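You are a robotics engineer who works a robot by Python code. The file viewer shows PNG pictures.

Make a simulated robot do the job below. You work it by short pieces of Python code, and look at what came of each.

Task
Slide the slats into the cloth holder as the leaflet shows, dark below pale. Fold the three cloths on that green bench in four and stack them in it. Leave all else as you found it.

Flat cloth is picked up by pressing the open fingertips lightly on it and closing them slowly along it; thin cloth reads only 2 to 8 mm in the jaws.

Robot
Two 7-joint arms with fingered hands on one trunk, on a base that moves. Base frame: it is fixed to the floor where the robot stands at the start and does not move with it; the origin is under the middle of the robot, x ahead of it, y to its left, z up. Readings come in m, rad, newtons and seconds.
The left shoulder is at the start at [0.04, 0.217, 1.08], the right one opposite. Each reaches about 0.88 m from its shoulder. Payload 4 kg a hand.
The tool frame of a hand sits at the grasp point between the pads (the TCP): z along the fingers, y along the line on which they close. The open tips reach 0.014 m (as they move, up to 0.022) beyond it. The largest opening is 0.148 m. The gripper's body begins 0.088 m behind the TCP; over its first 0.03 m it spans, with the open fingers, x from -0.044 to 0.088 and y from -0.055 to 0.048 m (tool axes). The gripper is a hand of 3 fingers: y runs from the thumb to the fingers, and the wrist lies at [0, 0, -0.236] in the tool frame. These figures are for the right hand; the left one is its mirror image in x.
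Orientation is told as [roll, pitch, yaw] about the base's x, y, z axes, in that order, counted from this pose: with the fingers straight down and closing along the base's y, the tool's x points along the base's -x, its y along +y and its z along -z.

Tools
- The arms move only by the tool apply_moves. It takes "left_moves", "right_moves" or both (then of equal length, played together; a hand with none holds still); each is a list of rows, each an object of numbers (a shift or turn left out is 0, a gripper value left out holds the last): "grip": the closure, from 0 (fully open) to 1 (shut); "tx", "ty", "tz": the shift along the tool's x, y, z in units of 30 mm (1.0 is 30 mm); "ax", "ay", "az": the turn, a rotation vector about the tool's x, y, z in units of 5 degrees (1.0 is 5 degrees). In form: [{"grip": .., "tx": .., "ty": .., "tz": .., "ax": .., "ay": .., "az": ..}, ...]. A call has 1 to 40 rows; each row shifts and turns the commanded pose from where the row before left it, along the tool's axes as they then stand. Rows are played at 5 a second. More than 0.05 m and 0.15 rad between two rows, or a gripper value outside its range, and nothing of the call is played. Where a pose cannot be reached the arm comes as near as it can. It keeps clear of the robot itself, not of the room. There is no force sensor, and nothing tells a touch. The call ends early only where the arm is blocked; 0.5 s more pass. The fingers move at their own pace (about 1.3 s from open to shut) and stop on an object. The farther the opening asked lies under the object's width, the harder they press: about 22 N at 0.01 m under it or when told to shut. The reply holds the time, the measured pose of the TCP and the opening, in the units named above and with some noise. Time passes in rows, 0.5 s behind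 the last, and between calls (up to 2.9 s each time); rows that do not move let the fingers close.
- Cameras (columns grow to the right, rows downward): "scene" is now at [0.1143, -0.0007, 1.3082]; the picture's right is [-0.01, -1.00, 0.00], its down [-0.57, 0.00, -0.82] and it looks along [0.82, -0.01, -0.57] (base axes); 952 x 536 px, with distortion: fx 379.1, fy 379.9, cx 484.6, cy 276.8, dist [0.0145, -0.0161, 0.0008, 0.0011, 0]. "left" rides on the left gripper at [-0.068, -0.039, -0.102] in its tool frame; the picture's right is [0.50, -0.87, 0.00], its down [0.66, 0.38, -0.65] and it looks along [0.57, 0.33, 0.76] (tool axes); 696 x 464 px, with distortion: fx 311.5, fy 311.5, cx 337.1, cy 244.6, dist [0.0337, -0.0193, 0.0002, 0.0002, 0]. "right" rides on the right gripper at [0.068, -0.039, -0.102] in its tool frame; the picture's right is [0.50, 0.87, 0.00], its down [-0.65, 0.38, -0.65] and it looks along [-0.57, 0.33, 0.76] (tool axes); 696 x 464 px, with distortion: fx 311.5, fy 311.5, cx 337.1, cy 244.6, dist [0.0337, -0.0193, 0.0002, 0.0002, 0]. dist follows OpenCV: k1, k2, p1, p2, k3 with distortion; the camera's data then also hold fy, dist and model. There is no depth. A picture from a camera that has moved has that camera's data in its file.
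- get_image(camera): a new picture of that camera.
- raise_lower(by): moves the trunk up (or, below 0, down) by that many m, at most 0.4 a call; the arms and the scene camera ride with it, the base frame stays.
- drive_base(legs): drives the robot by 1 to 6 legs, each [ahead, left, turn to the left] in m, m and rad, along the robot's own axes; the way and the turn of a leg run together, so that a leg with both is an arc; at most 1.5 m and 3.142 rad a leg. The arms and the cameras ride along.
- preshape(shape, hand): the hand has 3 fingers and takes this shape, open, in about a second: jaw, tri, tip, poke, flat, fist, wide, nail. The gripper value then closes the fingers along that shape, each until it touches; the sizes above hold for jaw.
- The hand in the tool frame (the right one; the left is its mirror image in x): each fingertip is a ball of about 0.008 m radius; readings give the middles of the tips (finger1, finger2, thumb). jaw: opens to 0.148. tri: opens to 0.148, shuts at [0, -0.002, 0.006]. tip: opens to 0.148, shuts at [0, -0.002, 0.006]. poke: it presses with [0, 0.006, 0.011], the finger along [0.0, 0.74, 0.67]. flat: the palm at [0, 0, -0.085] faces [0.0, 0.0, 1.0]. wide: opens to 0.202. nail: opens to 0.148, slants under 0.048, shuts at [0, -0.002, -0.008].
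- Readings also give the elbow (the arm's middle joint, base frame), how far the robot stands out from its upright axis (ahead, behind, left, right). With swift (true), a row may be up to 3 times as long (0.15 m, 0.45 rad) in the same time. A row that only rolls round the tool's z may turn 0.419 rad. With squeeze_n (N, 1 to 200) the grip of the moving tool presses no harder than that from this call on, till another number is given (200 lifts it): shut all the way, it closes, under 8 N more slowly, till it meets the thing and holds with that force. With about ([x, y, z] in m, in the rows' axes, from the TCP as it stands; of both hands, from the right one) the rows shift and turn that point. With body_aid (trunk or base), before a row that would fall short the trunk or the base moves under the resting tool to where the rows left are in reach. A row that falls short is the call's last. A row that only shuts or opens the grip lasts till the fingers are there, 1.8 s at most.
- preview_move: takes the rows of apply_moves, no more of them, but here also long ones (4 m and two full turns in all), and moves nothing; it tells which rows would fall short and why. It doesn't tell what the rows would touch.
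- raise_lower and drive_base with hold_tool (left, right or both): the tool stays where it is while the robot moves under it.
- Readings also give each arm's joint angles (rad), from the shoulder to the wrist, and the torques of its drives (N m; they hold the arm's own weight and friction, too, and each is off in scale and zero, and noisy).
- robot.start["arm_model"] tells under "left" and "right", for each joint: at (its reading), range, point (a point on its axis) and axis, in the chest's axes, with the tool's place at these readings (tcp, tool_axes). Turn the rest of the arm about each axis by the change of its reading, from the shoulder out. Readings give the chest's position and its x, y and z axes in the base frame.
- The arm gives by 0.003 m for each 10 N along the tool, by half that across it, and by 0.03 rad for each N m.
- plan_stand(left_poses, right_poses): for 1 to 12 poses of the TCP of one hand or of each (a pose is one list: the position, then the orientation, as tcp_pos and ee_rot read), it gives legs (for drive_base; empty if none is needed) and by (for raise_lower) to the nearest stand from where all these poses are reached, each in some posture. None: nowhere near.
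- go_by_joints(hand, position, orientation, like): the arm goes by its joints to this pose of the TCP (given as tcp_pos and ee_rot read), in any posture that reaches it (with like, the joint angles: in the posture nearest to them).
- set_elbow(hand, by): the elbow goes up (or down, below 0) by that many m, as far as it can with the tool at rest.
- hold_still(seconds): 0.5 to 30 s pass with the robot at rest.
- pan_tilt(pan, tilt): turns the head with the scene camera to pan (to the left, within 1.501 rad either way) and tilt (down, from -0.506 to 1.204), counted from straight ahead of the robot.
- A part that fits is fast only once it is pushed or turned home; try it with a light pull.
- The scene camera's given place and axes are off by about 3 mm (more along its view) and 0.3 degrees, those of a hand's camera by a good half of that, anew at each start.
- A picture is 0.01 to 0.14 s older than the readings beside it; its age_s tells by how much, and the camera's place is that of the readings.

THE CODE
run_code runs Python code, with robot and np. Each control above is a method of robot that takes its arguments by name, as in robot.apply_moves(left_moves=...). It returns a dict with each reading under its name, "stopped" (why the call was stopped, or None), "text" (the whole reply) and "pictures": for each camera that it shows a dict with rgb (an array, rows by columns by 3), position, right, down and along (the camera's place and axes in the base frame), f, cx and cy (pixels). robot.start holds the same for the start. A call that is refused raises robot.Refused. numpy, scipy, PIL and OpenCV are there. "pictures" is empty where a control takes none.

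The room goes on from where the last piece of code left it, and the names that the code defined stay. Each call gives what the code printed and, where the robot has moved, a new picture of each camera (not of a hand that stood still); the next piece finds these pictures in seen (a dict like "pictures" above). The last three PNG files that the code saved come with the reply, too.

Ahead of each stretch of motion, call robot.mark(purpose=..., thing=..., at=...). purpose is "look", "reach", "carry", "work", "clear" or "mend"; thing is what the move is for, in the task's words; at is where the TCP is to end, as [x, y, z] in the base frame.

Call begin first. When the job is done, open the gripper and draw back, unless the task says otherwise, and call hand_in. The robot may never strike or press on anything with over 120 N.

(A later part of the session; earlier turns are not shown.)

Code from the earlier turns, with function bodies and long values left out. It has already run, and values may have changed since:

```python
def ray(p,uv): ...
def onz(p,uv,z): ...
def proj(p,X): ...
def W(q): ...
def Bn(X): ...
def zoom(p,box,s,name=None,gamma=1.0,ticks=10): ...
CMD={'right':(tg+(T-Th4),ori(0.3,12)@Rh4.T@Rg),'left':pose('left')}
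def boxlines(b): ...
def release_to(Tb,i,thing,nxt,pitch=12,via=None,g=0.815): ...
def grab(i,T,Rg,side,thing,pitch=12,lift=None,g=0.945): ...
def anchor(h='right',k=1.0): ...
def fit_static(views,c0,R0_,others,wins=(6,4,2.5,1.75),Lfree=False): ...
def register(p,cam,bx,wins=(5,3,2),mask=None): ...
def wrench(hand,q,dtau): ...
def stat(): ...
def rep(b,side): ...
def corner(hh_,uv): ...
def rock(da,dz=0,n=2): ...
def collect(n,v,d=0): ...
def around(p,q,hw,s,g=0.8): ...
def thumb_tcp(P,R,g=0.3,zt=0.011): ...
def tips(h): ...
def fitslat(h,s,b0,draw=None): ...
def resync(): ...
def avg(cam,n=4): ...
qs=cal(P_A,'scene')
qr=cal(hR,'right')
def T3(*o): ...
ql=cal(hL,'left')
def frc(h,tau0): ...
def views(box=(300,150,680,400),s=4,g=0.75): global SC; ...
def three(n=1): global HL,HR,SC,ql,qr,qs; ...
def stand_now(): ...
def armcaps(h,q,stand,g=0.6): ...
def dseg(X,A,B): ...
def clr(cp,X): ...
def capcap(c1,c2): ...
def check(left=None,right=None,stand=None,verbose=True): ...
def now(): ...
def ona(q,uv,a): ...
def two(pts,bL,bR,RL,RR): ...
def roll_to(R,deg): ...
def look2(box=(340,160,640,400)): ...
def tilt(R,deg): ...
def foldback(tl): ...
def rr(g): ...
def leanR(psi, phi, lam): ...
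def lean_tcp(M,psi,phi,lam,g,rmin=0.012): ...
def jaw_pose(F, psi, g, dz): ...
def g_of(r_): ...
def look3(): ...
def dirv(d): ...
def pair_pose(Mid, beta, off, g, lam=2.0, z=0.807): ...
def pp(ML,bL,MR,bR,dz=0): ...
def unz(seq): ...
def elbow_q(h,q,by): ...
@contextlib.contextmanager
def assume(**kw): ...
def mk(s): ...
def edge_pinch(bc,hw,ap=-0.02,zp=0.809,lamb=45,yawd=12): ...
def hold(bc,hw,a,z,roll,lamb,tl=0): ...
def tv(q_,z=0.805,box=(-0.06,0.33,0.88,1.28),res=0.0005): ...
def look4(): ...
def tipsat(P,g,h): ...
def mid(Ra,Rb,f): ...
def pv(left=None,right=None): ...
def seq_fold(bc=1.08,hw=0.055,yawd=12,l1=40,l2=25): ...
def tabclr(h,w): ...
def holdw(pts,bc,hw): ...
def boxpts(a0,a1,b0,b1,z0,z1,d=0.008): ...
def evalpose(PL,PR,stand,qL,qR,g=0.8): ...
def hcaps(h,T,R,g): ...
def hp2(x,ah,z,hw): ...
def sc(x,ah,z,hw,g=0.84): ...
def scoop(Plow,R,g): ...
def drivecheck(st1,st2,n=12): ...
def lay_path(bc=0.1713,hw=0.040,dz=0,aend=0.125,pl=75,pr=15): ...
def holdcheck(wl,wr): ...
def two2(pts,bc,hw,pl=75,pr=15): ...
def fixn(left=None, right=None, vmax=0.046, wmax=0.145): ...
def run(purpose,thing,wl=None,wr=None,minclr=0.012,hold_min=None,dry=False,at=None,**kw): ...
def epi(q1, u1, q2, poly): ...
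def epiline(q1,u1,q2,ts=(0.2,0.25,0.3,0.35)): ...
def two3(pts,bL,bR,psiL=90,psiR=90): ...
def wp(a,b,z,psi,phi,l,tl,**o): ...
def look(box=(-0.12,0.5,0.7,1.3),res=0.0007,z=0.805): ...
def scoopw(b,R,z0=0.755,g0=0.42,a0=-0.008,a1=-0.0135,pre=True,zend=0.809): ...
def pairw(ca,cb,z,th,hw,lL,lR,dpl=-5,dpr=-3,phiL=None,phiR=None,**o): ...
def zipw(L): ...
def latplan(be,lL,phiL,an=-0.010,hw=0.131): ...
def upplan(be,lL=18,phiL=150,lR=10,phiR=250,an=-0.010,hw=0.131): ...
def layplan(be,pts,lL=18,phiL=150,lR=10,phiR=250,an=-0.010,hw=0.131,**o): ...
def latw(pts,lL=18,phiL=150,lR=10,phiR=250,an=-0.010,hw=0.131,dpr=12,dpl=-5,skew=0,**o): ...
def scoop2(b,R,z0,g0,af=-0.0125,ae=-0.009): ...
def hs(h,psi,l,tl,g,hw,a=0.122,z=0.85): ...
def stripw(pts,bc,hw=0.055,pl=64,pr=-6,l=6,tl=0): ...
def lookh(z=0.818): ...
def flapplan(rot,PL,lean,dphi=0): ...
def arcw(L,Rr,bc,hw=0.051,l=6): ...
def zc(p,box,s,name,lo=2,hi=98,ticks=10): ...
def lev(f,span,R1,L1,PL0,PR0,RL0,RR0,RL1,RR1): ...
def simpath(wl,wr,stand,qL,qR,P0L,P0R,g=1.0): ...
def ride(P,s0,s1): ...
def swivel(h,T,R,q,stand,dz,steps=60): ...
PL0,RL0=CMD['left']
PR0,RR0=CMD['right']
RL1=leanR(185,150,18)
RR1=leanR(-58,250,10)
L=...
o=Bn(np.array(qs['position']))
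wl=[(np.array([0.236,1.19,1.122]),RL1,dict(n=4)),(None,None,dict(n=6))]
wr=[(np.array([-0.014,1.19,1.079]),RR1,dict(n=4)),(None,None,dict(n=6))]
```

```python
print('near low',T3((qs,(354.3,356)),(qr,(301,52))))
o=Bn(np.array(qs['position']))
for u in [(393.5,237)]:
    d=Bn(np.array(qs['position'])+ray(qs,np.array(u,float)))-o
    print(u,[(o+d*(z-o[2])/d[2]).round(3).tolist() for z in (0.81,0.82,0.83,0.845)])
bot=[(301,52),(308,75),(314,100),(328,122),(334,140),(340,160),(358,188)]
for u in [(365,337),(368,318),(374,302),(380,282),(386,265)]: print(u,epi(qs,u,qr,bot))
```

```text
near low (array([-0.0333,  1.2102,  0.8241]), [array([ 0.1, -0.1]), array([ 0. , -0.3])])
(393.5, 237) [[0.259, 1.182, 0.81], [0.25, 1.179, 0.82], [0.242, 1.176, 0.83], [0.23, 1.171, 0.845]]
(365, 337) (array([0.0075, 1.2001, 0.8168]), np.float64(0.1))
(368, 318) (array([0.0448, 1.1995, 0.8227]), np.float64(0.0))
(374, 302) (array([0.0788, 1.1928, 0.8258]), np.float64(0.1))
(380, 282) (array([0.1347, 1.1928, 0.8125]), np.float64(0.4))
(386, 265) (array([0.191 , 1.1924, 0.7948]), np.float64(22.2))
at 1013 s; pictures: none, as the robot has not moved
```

```python
aL,aR=0.241,-0.008
def two(rows,RLs=None,RRs=None):
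    wl=[];wr=[]
    for i,(l,r,o) in enumerate(rows):
        wl.append((np.array([aL,l[0],l[1]]),l[2] if len(l)>2 else RL1,dict(o)));wr.append((np.array([aR,r[0],r[1]]),r[2] if len(r)>2 else RR1,dict(o)))
    return wl,wr
wl,wr=two([((1.155,1.091),(1.155,1.048),dict(n=3)),((1.08,1.07),(1.085,1.029),dict(n=4)),((0.925,0.935),(0.952,0.90),dict(n=9))])
wl.append((None,None,dict(n=2)));wr.append((None,None,dict(n=2)))
run('work','grey cloth (first fold)',wl,wr)
three(4)
zoom(SC,(330,160,570,400),4,'a.png',gamma=0.8,ticks=20)
```

```text
18 rows; min {'L-tote': (0.168, 2), 'L-leaf': (0.108, 15), 'R-leaf': (0.133, 12), 'R-tote': (0.173, 1), 'L-R': (0.075, 0), 'ikL': (-0.0, 15), 'ikR': (-0.0, 14), 'jmL': (0.366, 15), 'jmR': (0.135, 0)} q [ 1.6  -0.04 -2.16  1.01 -1.62  0.95  2.44] [ 0.83  0.35 -1.17  2.01  1.69 -2.18  1.61]
left [0.2439 0.9237 0.9357] [  10.4    14.65 -173.63] gap 0.0 q [ 1.61 -0.02 -2.15  1.03 -1.65  0.96  2.46]
   err mm [ 2.9 -1.3  0.7] deg [0.15 0.03 0.05]
right [-0.0086  0.9537  0.9005] [  7.83   6.29 -57.88] gap 0.0157 q [ 0.85  0.34 -1.19  2.03  1.7  -2.17  1.64]
   err mm [-0.6  1.7  0.5] deg [ 0.09  0.15 -0.29]
at 1018 s; pictures: scene, right, left, a.png
```

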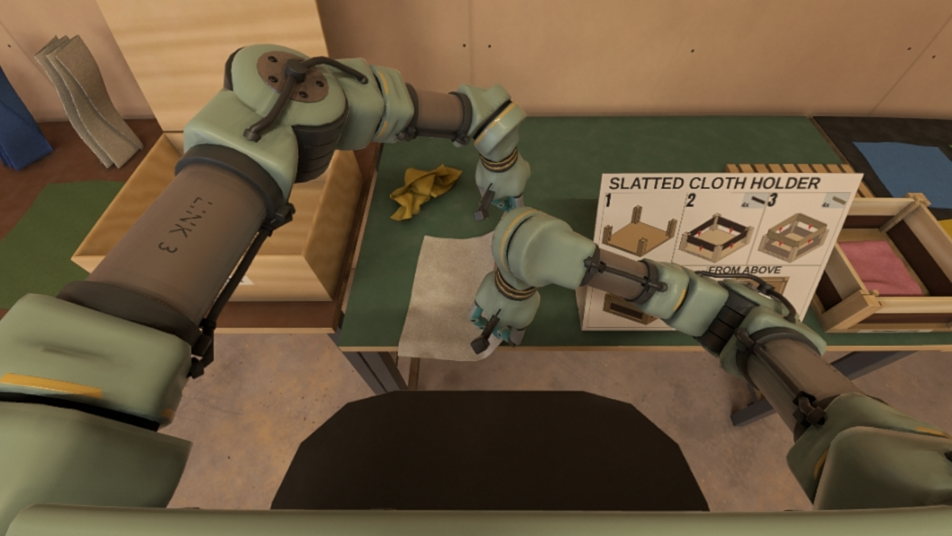

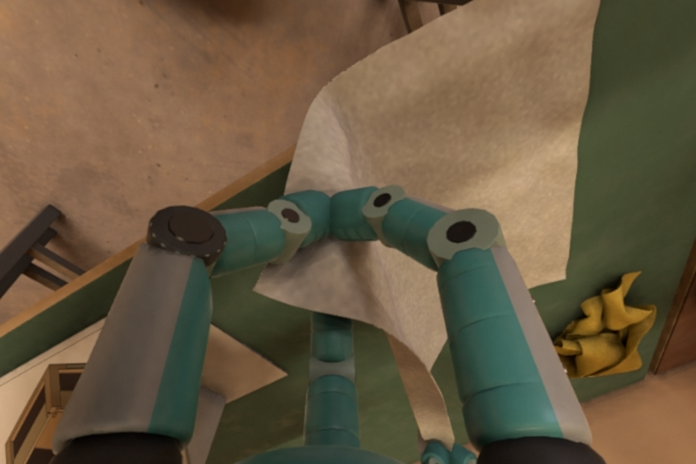

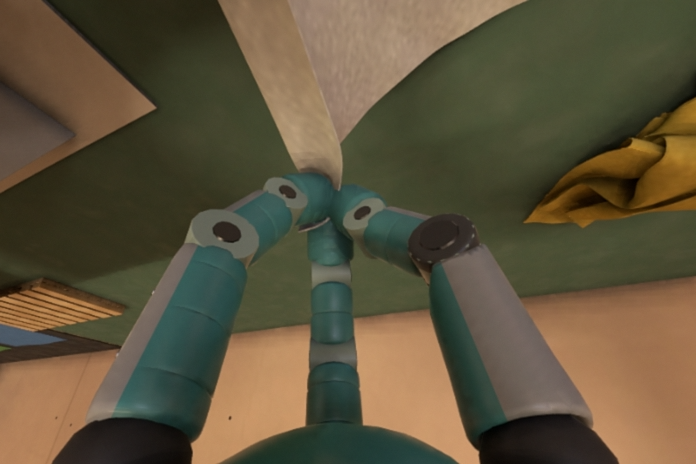

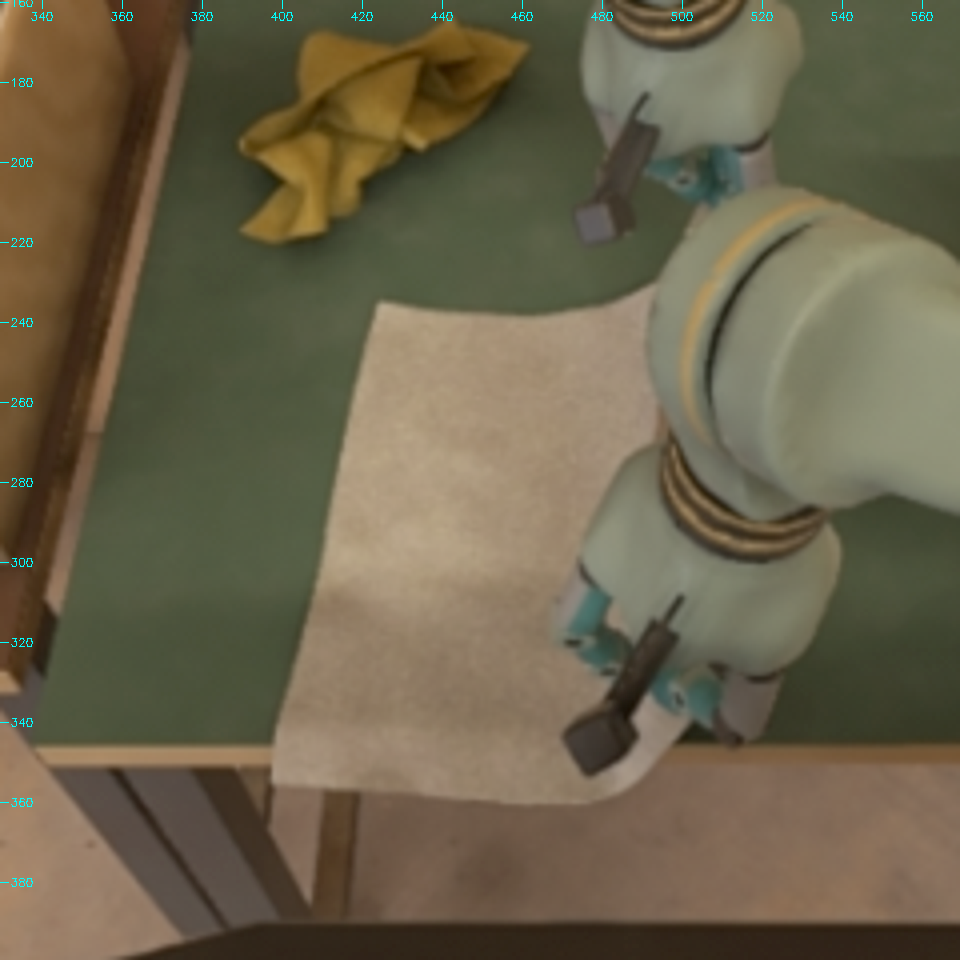

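```python
for u in [(398,355),(424.5,235),(460,239),(470,360.5),(430,357),(410,300)]: print(u,Bn(onz(qs,np.array(u,float),0.803)).round(3))
print('B',T3((qs,(424.5,235)),(qr,(566,279))))
be=1.13
RLf=leanR(185,135,20);RRf=leanR(-58,95,18);RRm=mid(RR1,RRf,0.5)
rows=[((be-0.135,0.942),(be-0.135,0.906),dict(n=4)),((be-0.08,0.928),(be-0.095,0.895,RRm),dict(n=4)),((be-0.04,0.888,RLf),(be-0.064,0.865,RRf),dict(n=4)),((be-0.018,0.842,RLf),(be-0.045,0.832,RRf),dict(n=4)),((be-0.008,0.828,RLf),(be-0.038,0.828,RRf),dict(n=2))]
wl,wr=two(rows);run('work','grey cloth (first fold)',wl,wr,dry=True)
```

```text
(398, 355) [-0.023  1.134  0.803]
(424.5, 235) [0.271 1.111 0.803]
(460, 239) [0.259 1.028 0.803]
(470, 360.5) [-0.033  0.998  0.803]
(430, 357) [-0.027  1.073  0.803]
(410, 300) [0.097 1.125 0.803]
B (array([0.267 , 1.1105, 0.8073]), [array([-0.1,  0. ]), array([-0.2,  0.2])])
18 rows; min {'L-tote': (0.07, 17), 'L-leaf': (0.125, 0), 'R-leaf': (0.126, 4), 'R-tote': (0.127, 17), 'L-R': (0.035, 17), 'ikL': (-0.0, 17), 'ikR': (-0.0, 0), 'jmL': (0.382, 7), 'jmR': (0.069, 17)} q [ 1.37  0.39 -2.08  1.04 -1.53  0.74  2.06] [ 0.94 -0.33 -1.51  1.07  1.67 -2.29  1.67]
dry ok
at 1018 s; pictures: scene
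```

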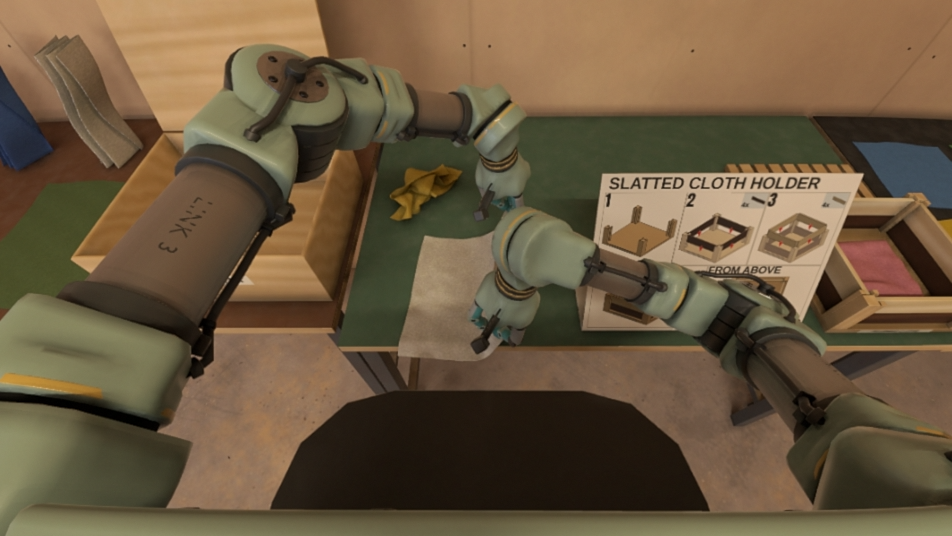

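```python
aL,aR=0.238,-0.014
bl,br=1.112,1.133
rows=[((bl-0.125,0.942),(br-0.135,0.906),dict(n=4)),((bl-0.075,0.926),(br-0.095,0.895,RRm),dict(n=4)),((bl-0.038,0.886,RLf),(br-0.064,0.865,RRf),dict(n=4)),((bl-0.016,0.842,RLf),(br-0.045,0.832,RRf),dict(n=4)),((bl-0.006,0.828,RLf),(br-0.038,0.828,RRf),dict(n=2))]
wl,wr=two(rows);run('work','grey cloth (first fold)',wl,wr)
three(4)
zoom(SC,(330,160,570,400),4,'a.png',gamma=0.8,ticks=20)
```

```text
18 rows; min {'L-tote': (0.086, 17), 'L-leaf': (0.123, 0), 'R-leaf': (0.128, 4), 'R-tote': (0.129, 17), 'L-R': (0.031, 17), 'ikL': (-0.0, 5), 'ikR': (-0.0, 2), 'jmL': (0.379, 7), 'jmR': (0.064, 17)} q [ 1.38  0.36 -2.1   1.06 -1.56  0.73  2.12] [ 0.93 -0.34 -1.52  1.08  1.68 -2.3   1.69]
left [0.2385 1.1067 0.8272] [  15.41   12.55 -173.14] gap 0.0 q [ 1.4   0.36 -2.12  1.08 -1.57  0.72  2.16]
   err mm [ 0.5  0.7 -0.8] deg [0.15 0.17 0.16]
right [-0.0145  1.096   0.8283] [ -8.36 -15.93 -56.69] gap 0.0157 q [ 0.94 -0.33 -1.52  1.11  1.7  -2.31  1.72]
   err mm [-0.5  1.   0.3] deg [0.06 0.   0.14]
at 1023 s; pictures: scene, right, left, a.png
```

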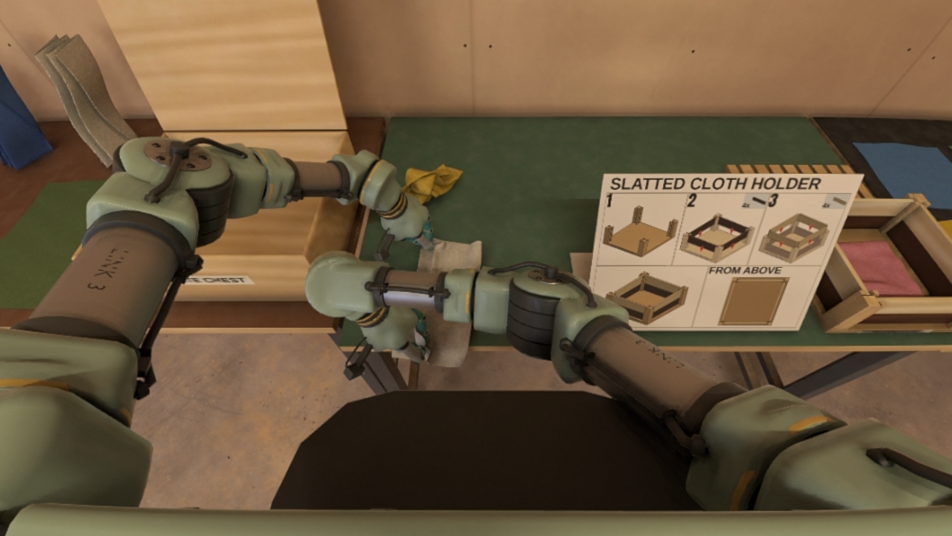

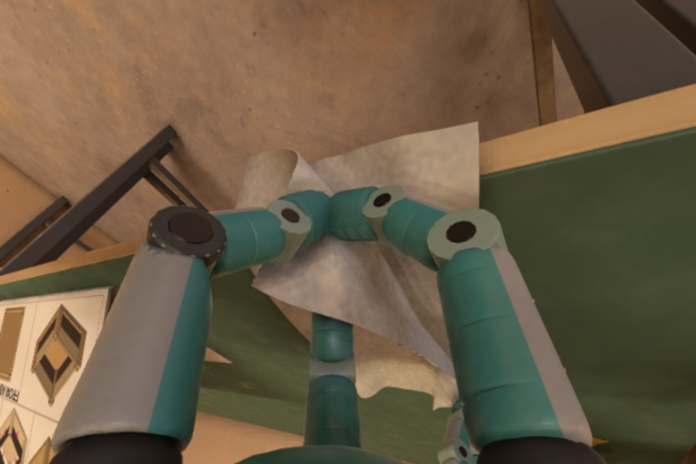

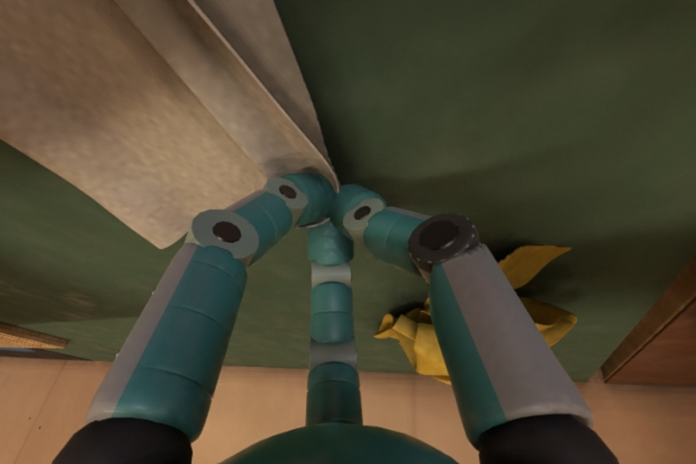

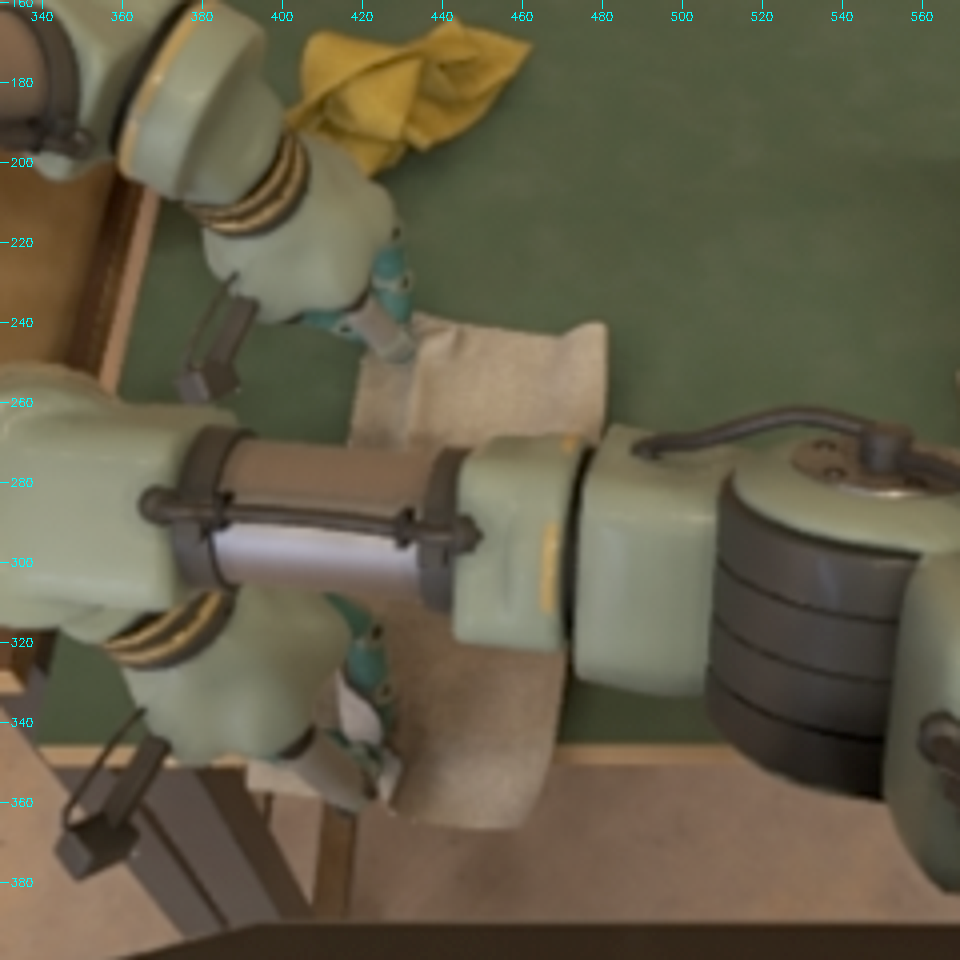

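```python
print(T3((qs,(391,357)),(qr,(478,122))))
PLf,PRf=CMD['left'][0],CMD['right'][0]
wl=[(PLf+[0,0.002,0.006],None,dict(n=3,g=0.72)),(None,None,dict(n=2)),(PLf+[0,0.022,0.03],None,dict(n=3)),(PLf+[0,0.025,0.06],None,dict(n=2))]
wr=[(PRf+[0,0.004,0.006],None,dict(n=3,g=0.72)),(None,None,dict(n=2)),(PRf+[-0.004,0.032,0.028],None,dict(n=3)),(PRf+[-0.008,0.04,0.06],None,dict(n=2))]
run('clear','grey cloth',wl,wr)
three(4)
zoom(SC,(330,160,570,400),4,'a.png',gamma=0.8,ticks=20)
```

```text
(array([-0.0211,  1.1518,  0.79  ]), [array([-0.1, -0.3]), array([-0.7, -1.2])])
10 rows; min {'L-tote': (0.072, 7), 'L-leaf': (0.305, 2), 'R-leaf': (0.198, 0), 'R-tote': (0.122, 7), 'L-R': (0.029, 5), 'ikL': (-0.0, 0), 'ikR': (-0.029, 9), 'jmL': (0.445, 9), 'jmR': (0.039, 5)} q [ 1.51  0.45 -2.12  1.2  -1.55  0.78  2.13] [ 1.03 -0.36 -1.48  1.13  1.87 -2.44  1.87]
right hand would fall short: row 8, 10 (row 8: the arm would meet the robot's body; short by 0.012 m and 0.0 rad; no clear posture reaches the last pose from here; it does with the base 0.071 m ahead and 0.071 to the left; it does
NOT RUN
at 1023 s; pictures: scene, a.png
```

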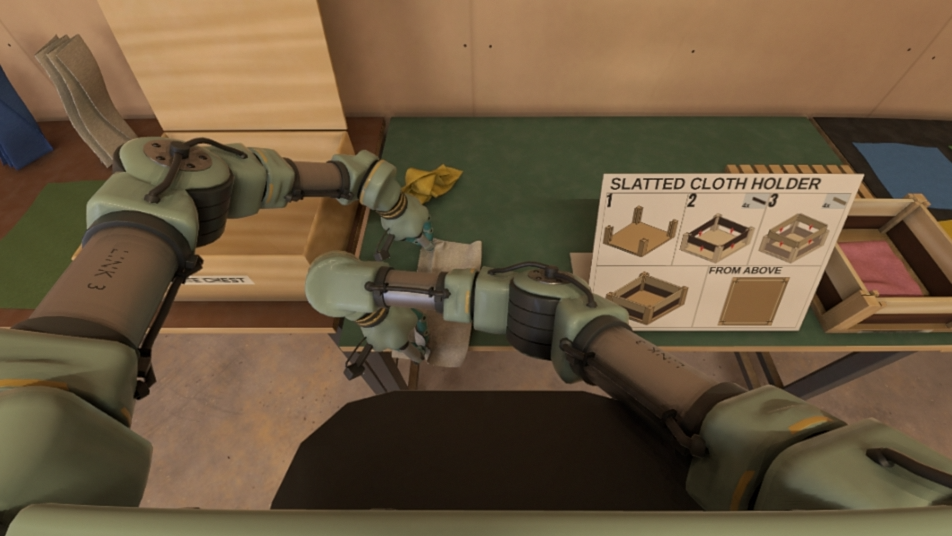

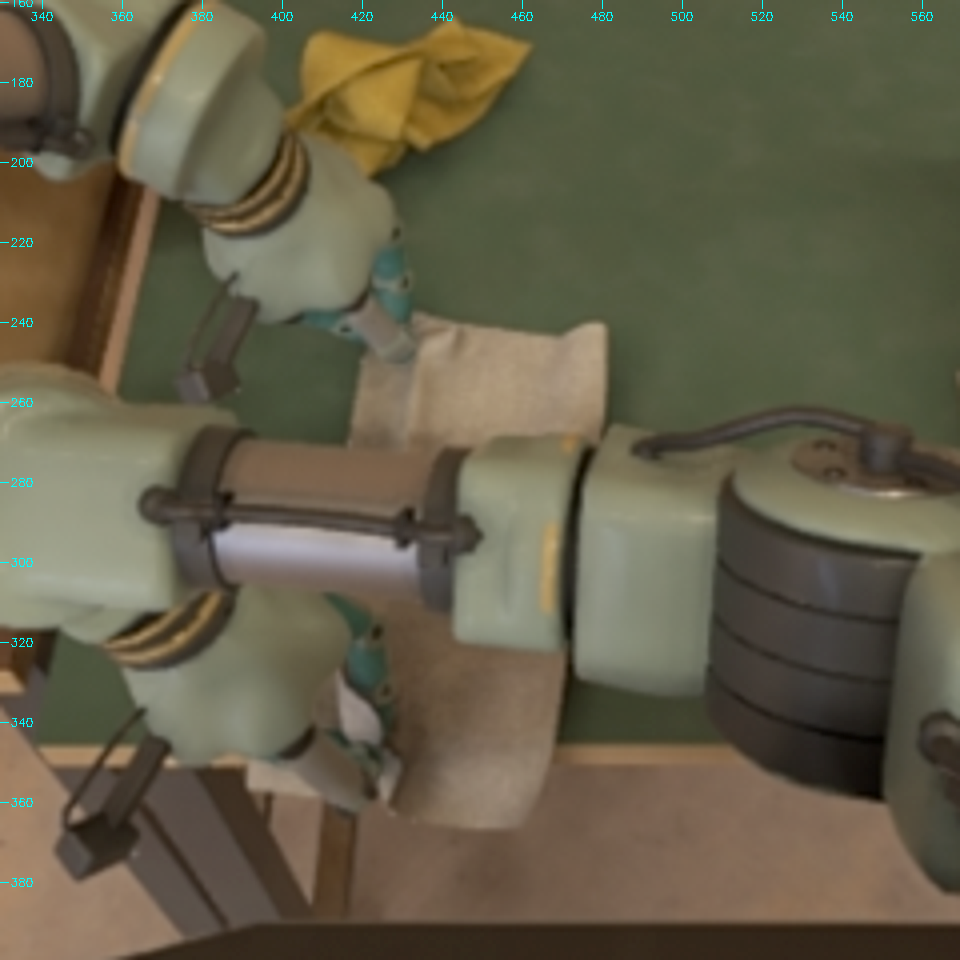

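```python
wl=[(PLf+[0,0.002,0.006],None,dict(n=3,g=0.72)),(None,None,dict(n=2)),(PLf+[0,0.022,0.03],None,dict(n=3)),(PLf+[0,0.025,0.06],None,dict(n=2))]
wr=[(PRf+[0,0.006,0.005],leanR(-58,95,17),dict(n=3,g=0.72)),(None,None,dict(n=2)),(PRf+[-0.002,0.036,0.024],leanR(-58,90,11),dict(n=3)),(PRf+[-0.004,0.046,0.06],leanR(-58,90,7),dict(n=2))]
run('clear','grey cloth',wl,wr)
three(4)
zoom(SC,(330,160,570,400),4,'a.png',gamma=0.8,ticks=20)
```

```text
10 rows; min {'L-tote': (0.072, 7), 'L-leaf': (0.305, 2), 'R-leaf': (0.193, 9), 'R-tote': (0.119, 7), 'L-R': (0.031, 2), 'ikL': (-0.0, 0), 'ikR': (-0.0, 5), 'jmL': (0.445, 9), 'jmR': (0.055, 7)} q [ 1.51  0.45 -2.12  1.2  -1.55  0.78  2.13] [ 1.   -0.32 -1.41  1.23  1.76 -2.28  1.74]
left [0.24   1.132  0.8887] [  15.37   12.64 -173.18] gap 0.0424 q [ 1.54  0.46 -2.13  1.23 -1.58  0.78  2.17]
   err mm [2.  1.  0.7] deg [0.19 0.09 0.12]
right [-0.0168  1.1441  0.8883] [ -3.53  -5.9  -57.83] gap 0.0419 q [ 1.05 -0.32 -1.46  1.24  1.78 -2.22  1.74]
   err mm [1.2 3.1 0.3] deg [ 0.13 -0.14  0.  ]
at 1026 s; pictures: scene, right, left, a.png
```

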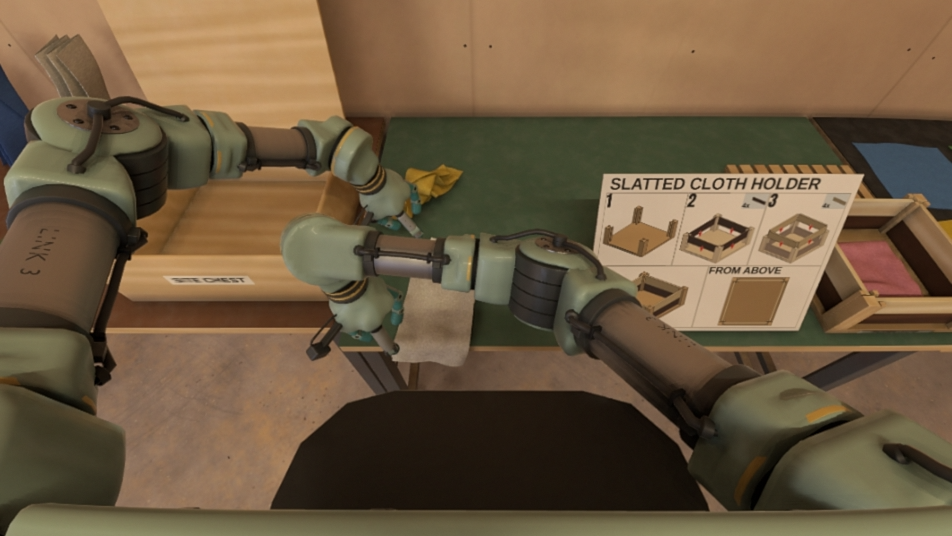

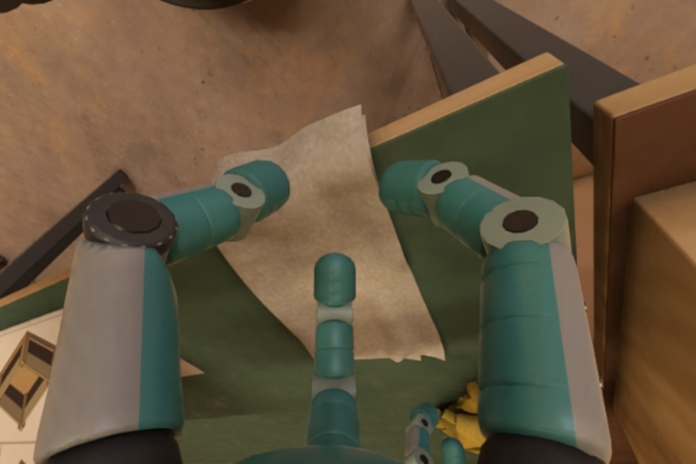

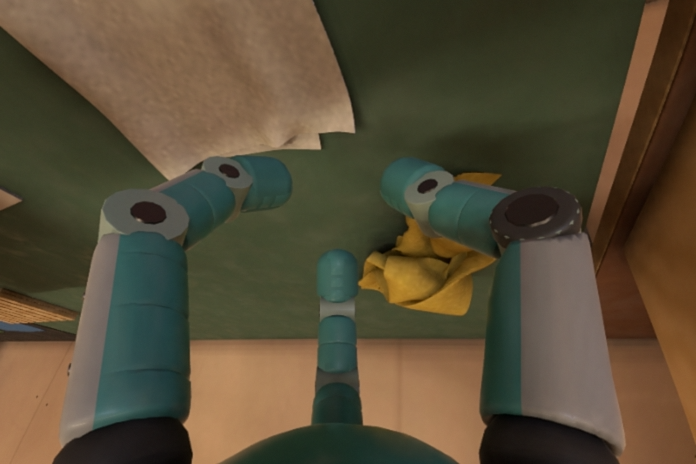

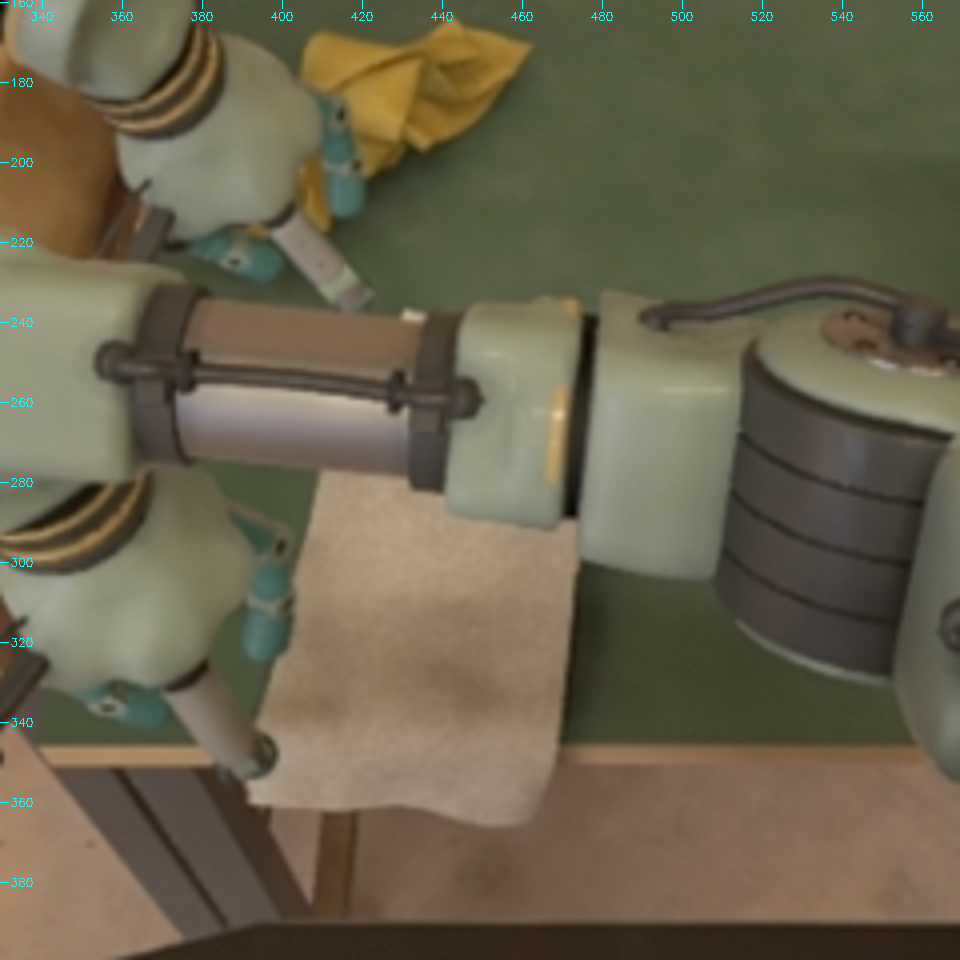

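```python
print('D',T3((qs,(391.5,360.5)),(qr,(360,104.5))))
print('B',T3((qs,(430.5,237)),(ql,(321,149))),'C',T3((qr,(445,359)),(ql,(354,132))), 'B',T3((qr,(419,361)),(ql,(321,149))))
zoom(HR,(180,80,420,280),4.5,'a.png',gamma=0.8,ticks=20)
zoom(SC,(370,310,490,390),8,'b.png',gamma=0.8)
zoom(HL,(100,0,400,220),3.5,'c.png',gamma=0.8,ticks=20)
near=[(360,104.5),(330,115),(305,127),(280,143),(250,150),(228,155),(217,163)]
for u in [(405,361),(420,361),(435,363),(450,366),(459,365),(464,360)]: print(u,epi(qs,u,qr,near))
for u in [(469,345),(472,320),(474,295)]: print(u,Bn(onz(qs,np.array(u,float),0.81)).round(3))
```

```text
D (array([-0.0239,  1.1526,  0.7793]), [array([ 0.1, -0.2]), array([-0.2, -0.8])])
B (array([0.2636, 1.098 , 0.8056]), [array([ 0. , -0.3]), array([-0.2, -1. ])]) C (array([0.255 , 1.1269, 0.8116]), [array([-0.9,  0.5]), array([ 1.7, -1.1])]) B (array([0.2658, 1.0963, 0.8041]), [array([ 0.3, -0.3]), array([-0.6,  0.5])])
(405, 361) (array([-0.0284,  1.1246,  0.7873]), np.float64(0.1))
(420, 361) (array([-0.0241,  1.0978,  0.7765]), np.float64(0.0))
(435, 363) (array([-0.0319,  1.067 ,  0.7865]), np.float64(0.1))
(450, 366) (array([0.0103, 1.0504, 0.6584]), np.float64(0.1))
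(459, 365) (array([0.0117, 1.03  , 0.661 ]), np.float64(0.1))
(464, 360) (array([0.0286, 1.0199, 0.648 ]), np.float64(11.3))
(469, 345) [-0.005  1.002  0.81 ]
(472, 320) [0.048 0.997 0.81 ]
(474, 295) [0.105 0.995 0.81 ]
at 1026 s; pictures: a.png, b.png, c.png
```

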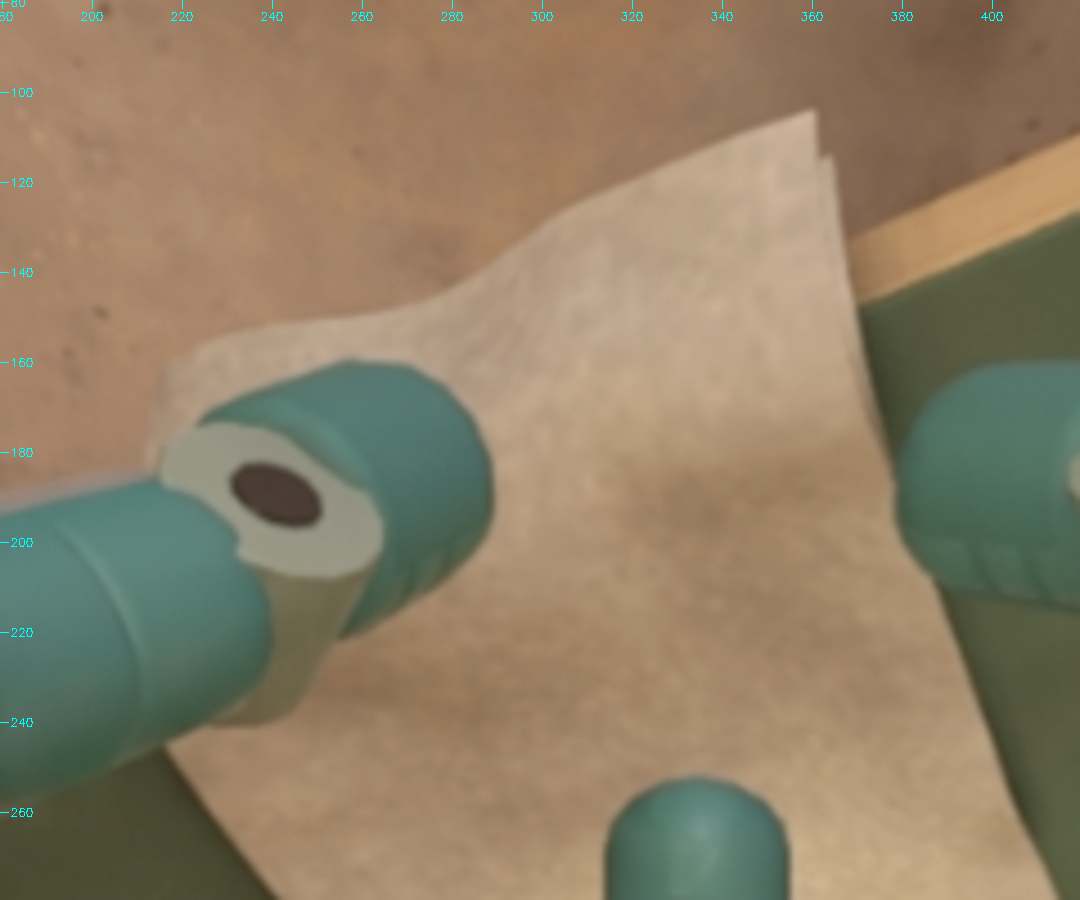

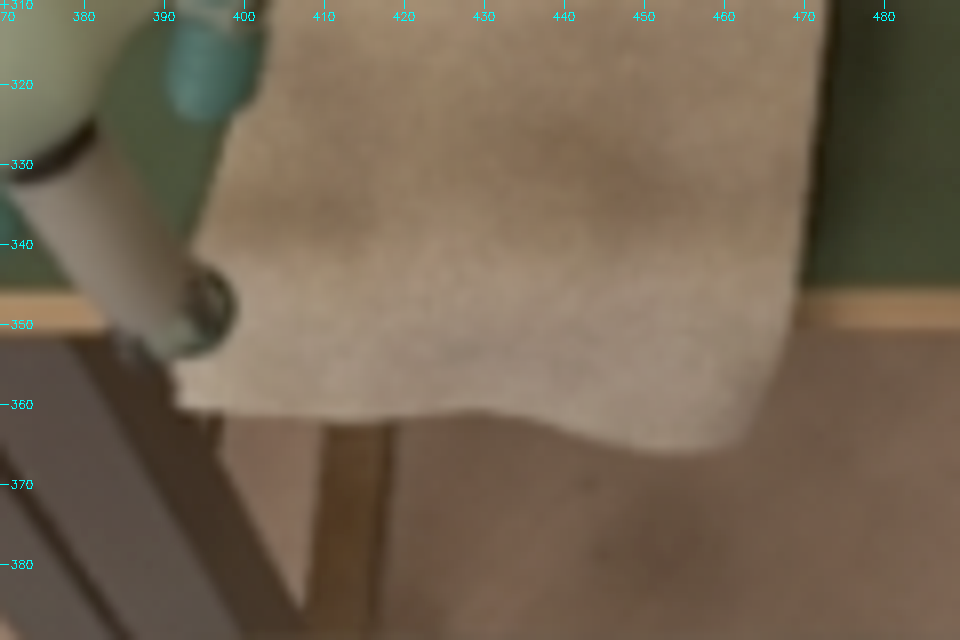

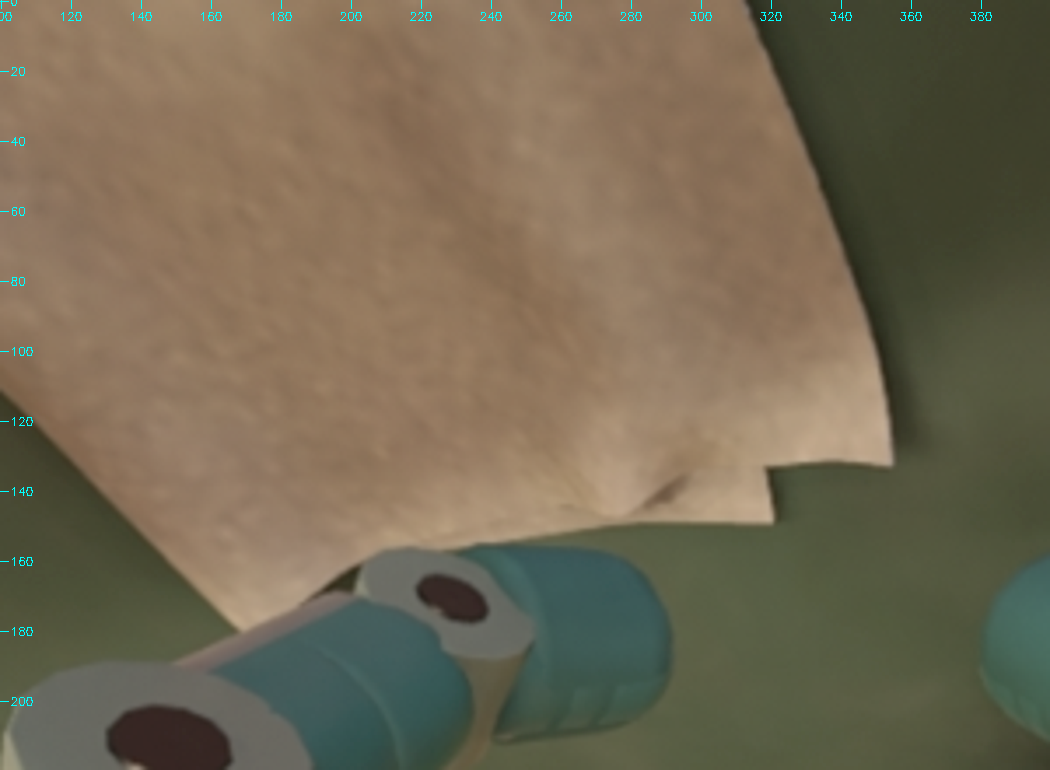

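```python
RLs=leanR(64,94,50);RRs=leanR(-6,264,50)
bL,bR=1.137,1.021
wl=[(np.array([0.19,1.16,0.925]),leanR(160,125,22),dict(n=4,g=0.6)),(np.array([0.06,1.16,0.90]),leanR(105,100,35),dict(n=8,g=0.5)),(scoop((-0.052,bL+0.012,0.82),RLs,0.42),RLs,dict(n=7,g=0.42)),(scoop((-0.048,bL+0.004,0.756),RLs,0.42),RLs,dict(n=3,g=0.42))]
wr=[(np.array([-0.035,1.07,0.90]),leanR(-45,264,8),dict(n=4,g=0.65)),(np.array([-0.06,1.02,0.875]),leanR(-18,264,38),dict(n=8,g=0.56)),(scoop((-0.064,bR-0.008,0.82),RRs,0.56),RRs,dict(n=7,g=0.56)),(scoop((-0.062,bR-0.004,0.776),RRs,0.56),RRs,dict(n=3,g=0.56))]
run('reach','grey cloth (folded end)',wl,wr,dry=True)
```

```text
22 rows; min {'L-tote': (-0.004, 8), 'L-leaf': (0.302, 21), 'R-leaf': (0.125, 21), 'R-tote': (0.15, 0), 'L-R': (0.007, 21), 'ikL': (-0.0, 16), 'ikR': (-0.0, 0), 'jmL': (0.434, 3), 'jmR': (0.187, 0)} q [ 0.85  0.96 -1.74  1.76 -1.12  0.43 -0.55] [ 0.33  0.43 -1.02  1.86  1.2  -1.02 -0.28]
NOT RUN
at 1026 s; pictures: scene
```

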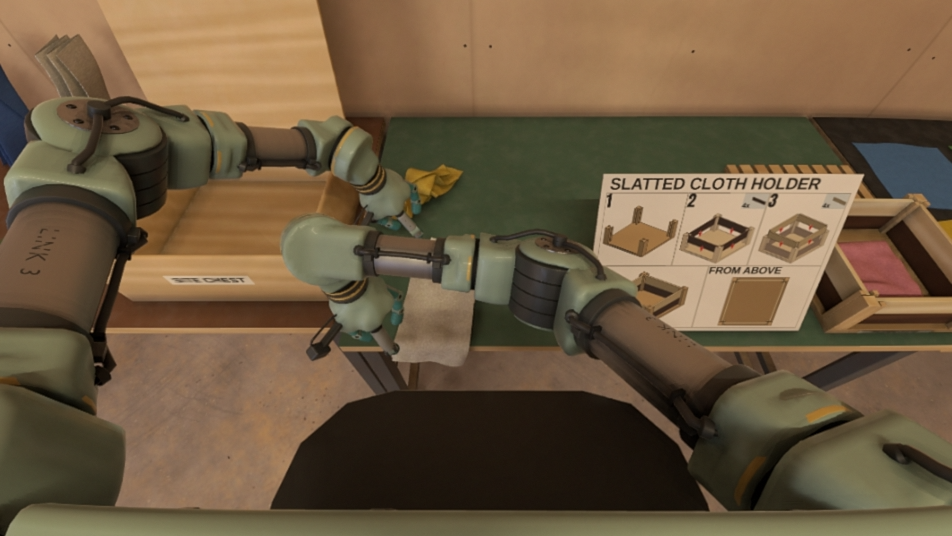

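```python
wl=[(np.array([0.19,1.125,0.93]),leanR(160,135,16),dict(n=4,g=0.6)),(np.array([0.04,1.135,0.92]),leanR(105,115,22),dict(n=8,g=0.5)),(scoop((-0.052,bL+0.014,0.82),RLs,0.42),RLs,dict(n=7,g=0.42)),(scoop((-0.048,bL+0.008,0.756),RLs,0.42),RLs,dict(n=3,g=0.42))]
wr=[(np.array([-0.035,1.06,0.90]),leanR(-45,264,10),dict(n=4,g=0.65)),(np.array([-0.06,1.0,0.875]),leanR(-18,264,40),dict(n=8,g=0.56)),(scoop((-0.064,bR-0.012,0.82),RRs,0.56),RRs,dict(n=7,g=0.56)),(scoop((-0.062,bR-0.008,0.776),RRs,0.56),RRs,dict(n=3,g=0.56))]
print(tabclr('left',wl),tabclr('right',wr))
if run('reach','grey cloth (folded end)',wl,wr):
    three(4)
    zoom(SC,(340,290,520,410),6,'a.png',gamma=0.8)
```

```text
[0.077 0.088 0.099 0.109 0.107 0.104 0.102 0.099 0.097 0.094 0.092 0.09  0.078 0.067 0.058 0.05  0.046 0.045 0.047 0.043 0.027 0.006] [0.077 0.079 0.082 0.084 0.082 0.08  0.078 0.076 0.075 0.073 0.073 0.072 0.071 0.069 0.068 0.065 0.063 0.061 0.059 0.048 0.035 0.024]
22 rows; min {'L-tote': (0.047, 8), 'L-leaf': (0.291, 6), 'R-leaf': (0.123, 21), 'R-tote': (0.152, 0), 'L-R': (0.014, 21), 'ikL': (-0.0, 16), 'ikR': (-0.0, 0), 'jmL': (0.032, 16), 'jmR': (0.2, 0)} q [ 1.26  0.83 -2.4   1.75 -2.62 -0.29  1.5 ] [ 0.32  0.43 -1.01  1.86  1.21 -1.03 -0.29]
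left [-0.0442  1.1166  0.7977] [-30.8   41.45  51.92] gap 0.0848 q [ 0.88  0.98 -1.77  1.77 -1.08  0.42 -0.59]
   err mm [ 1.8 -0.4 -1.1] deg [ 0.08 -0.07 -0.14]
right [-0.0598  1.0365  0.8116] [49.92  0.14 -6.23] gap 0.0638 q [ 0.33  0.43 -1.02  1.88  1.19 -1.03 -0.26]
   err mm [-0.   2.1  0.7] deg [-0.06  0.15 -0.23]
at 1031 s; pictures: scene, right, left, a.png
```

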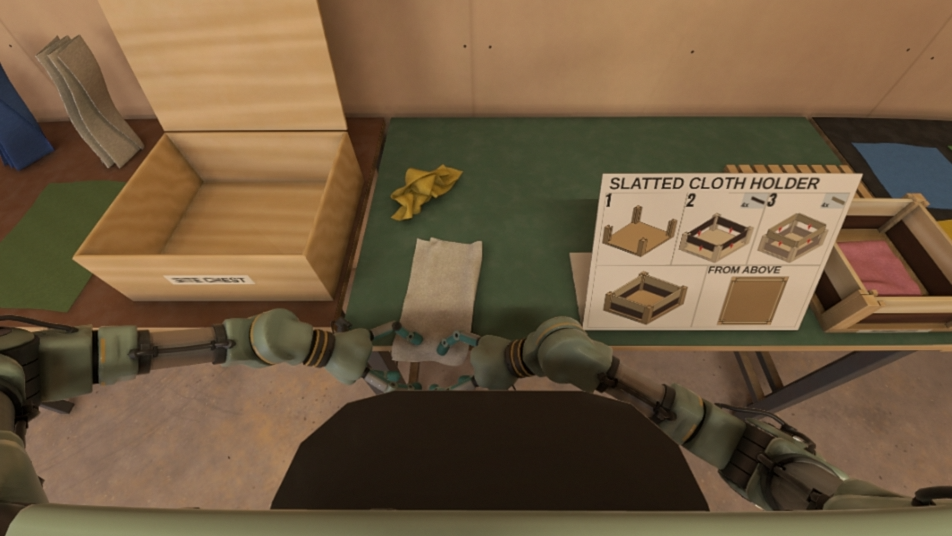

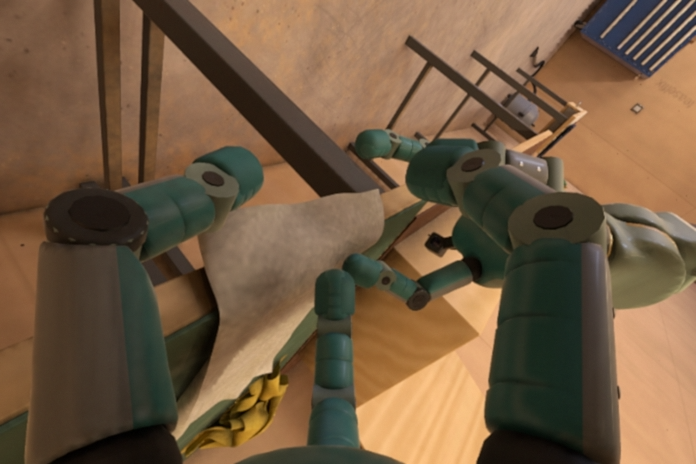

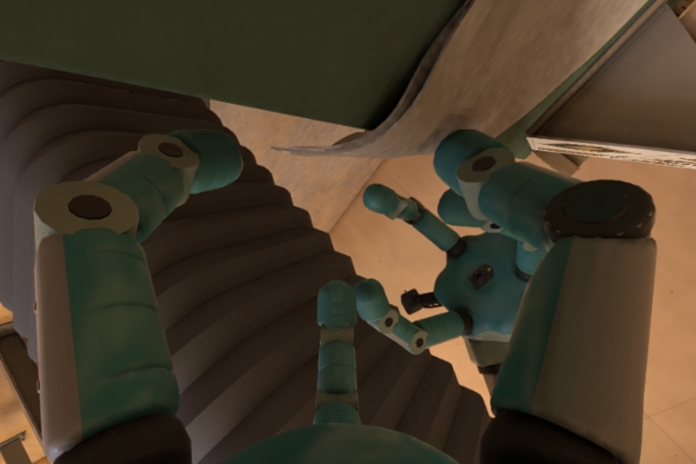

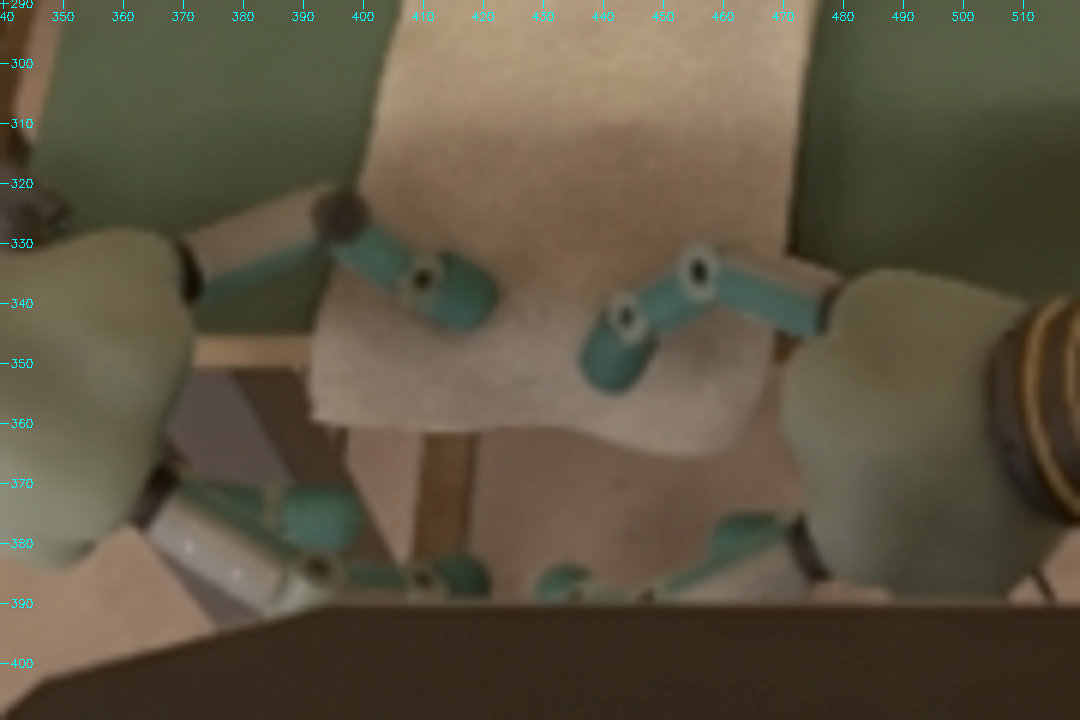

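```python
print('D',T3((qs,(392,360)),(qr,(380,189.5)),(ql,(271,148))))
near=[(380,189.5),(350,192),(320,198),(290,203),(262,206),(235,213),(212,226),(200,238),(203,258),(212,285),(218,312)]
for u in [(405,361),(420,361),(435,362),(445,364.5),(455,365.5),(461,364),(465,358),(468,350)]: print(u,epi(qs,u,qr,near))
print(tips('left'),tips('right'))
zoom(HR,(150,120,420,340),4,'a.png',gamma=0.8,ticks=20)
zoom(HL,(220,40,520,240),3.6,'b.png',gamma=0.6,ticks=20)
```

```text
D (array([-0.0232,  1.1522,  0.7798]), [array([-0.3, -0.6]), array([-1.8, -1.1]), array([0.8, 5.4])])
(405, 361) (array([-0.0258,  1.1262,  0.7781]), np.float64(0.3))
(420, 361) (array([-0.0234,  1.0982,  0.7722]), np.float64(0.3))
(435, 362) (array([-0.2751,  0.9787,  1.4159]), np.float64(0.1))
(445, 364.5) (array([-0.2726,  0.9778,  1.4081]), np.float64(0.2))
(455, 365.5) (array([-0.0314,  1.0294,  0.7698]), np.float64(0.2))
(461, 364) (array([-0.2675,  0.9754,  1.3953]), np.float64(0.4))
(465, 358) (array([-0.0163,  1.0104,  0.7705]), np.float64(0.2))
(468, 350) (array([-0.0095,  1.0038,  0.7941]), np.float64(0.0))
[[-0.0456  1.1446  0.7555]
 [-0.0864  1.0932  0.8139]
 [ 0.0013  1.0994  0.8131]] [[-0.0927  1.0581  0.8229]
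 [-0.023   1.0502  0.8227]
 [-0.0623  1.015   0.7766]]
at 1031 s; pictures: a.png, b.png
```

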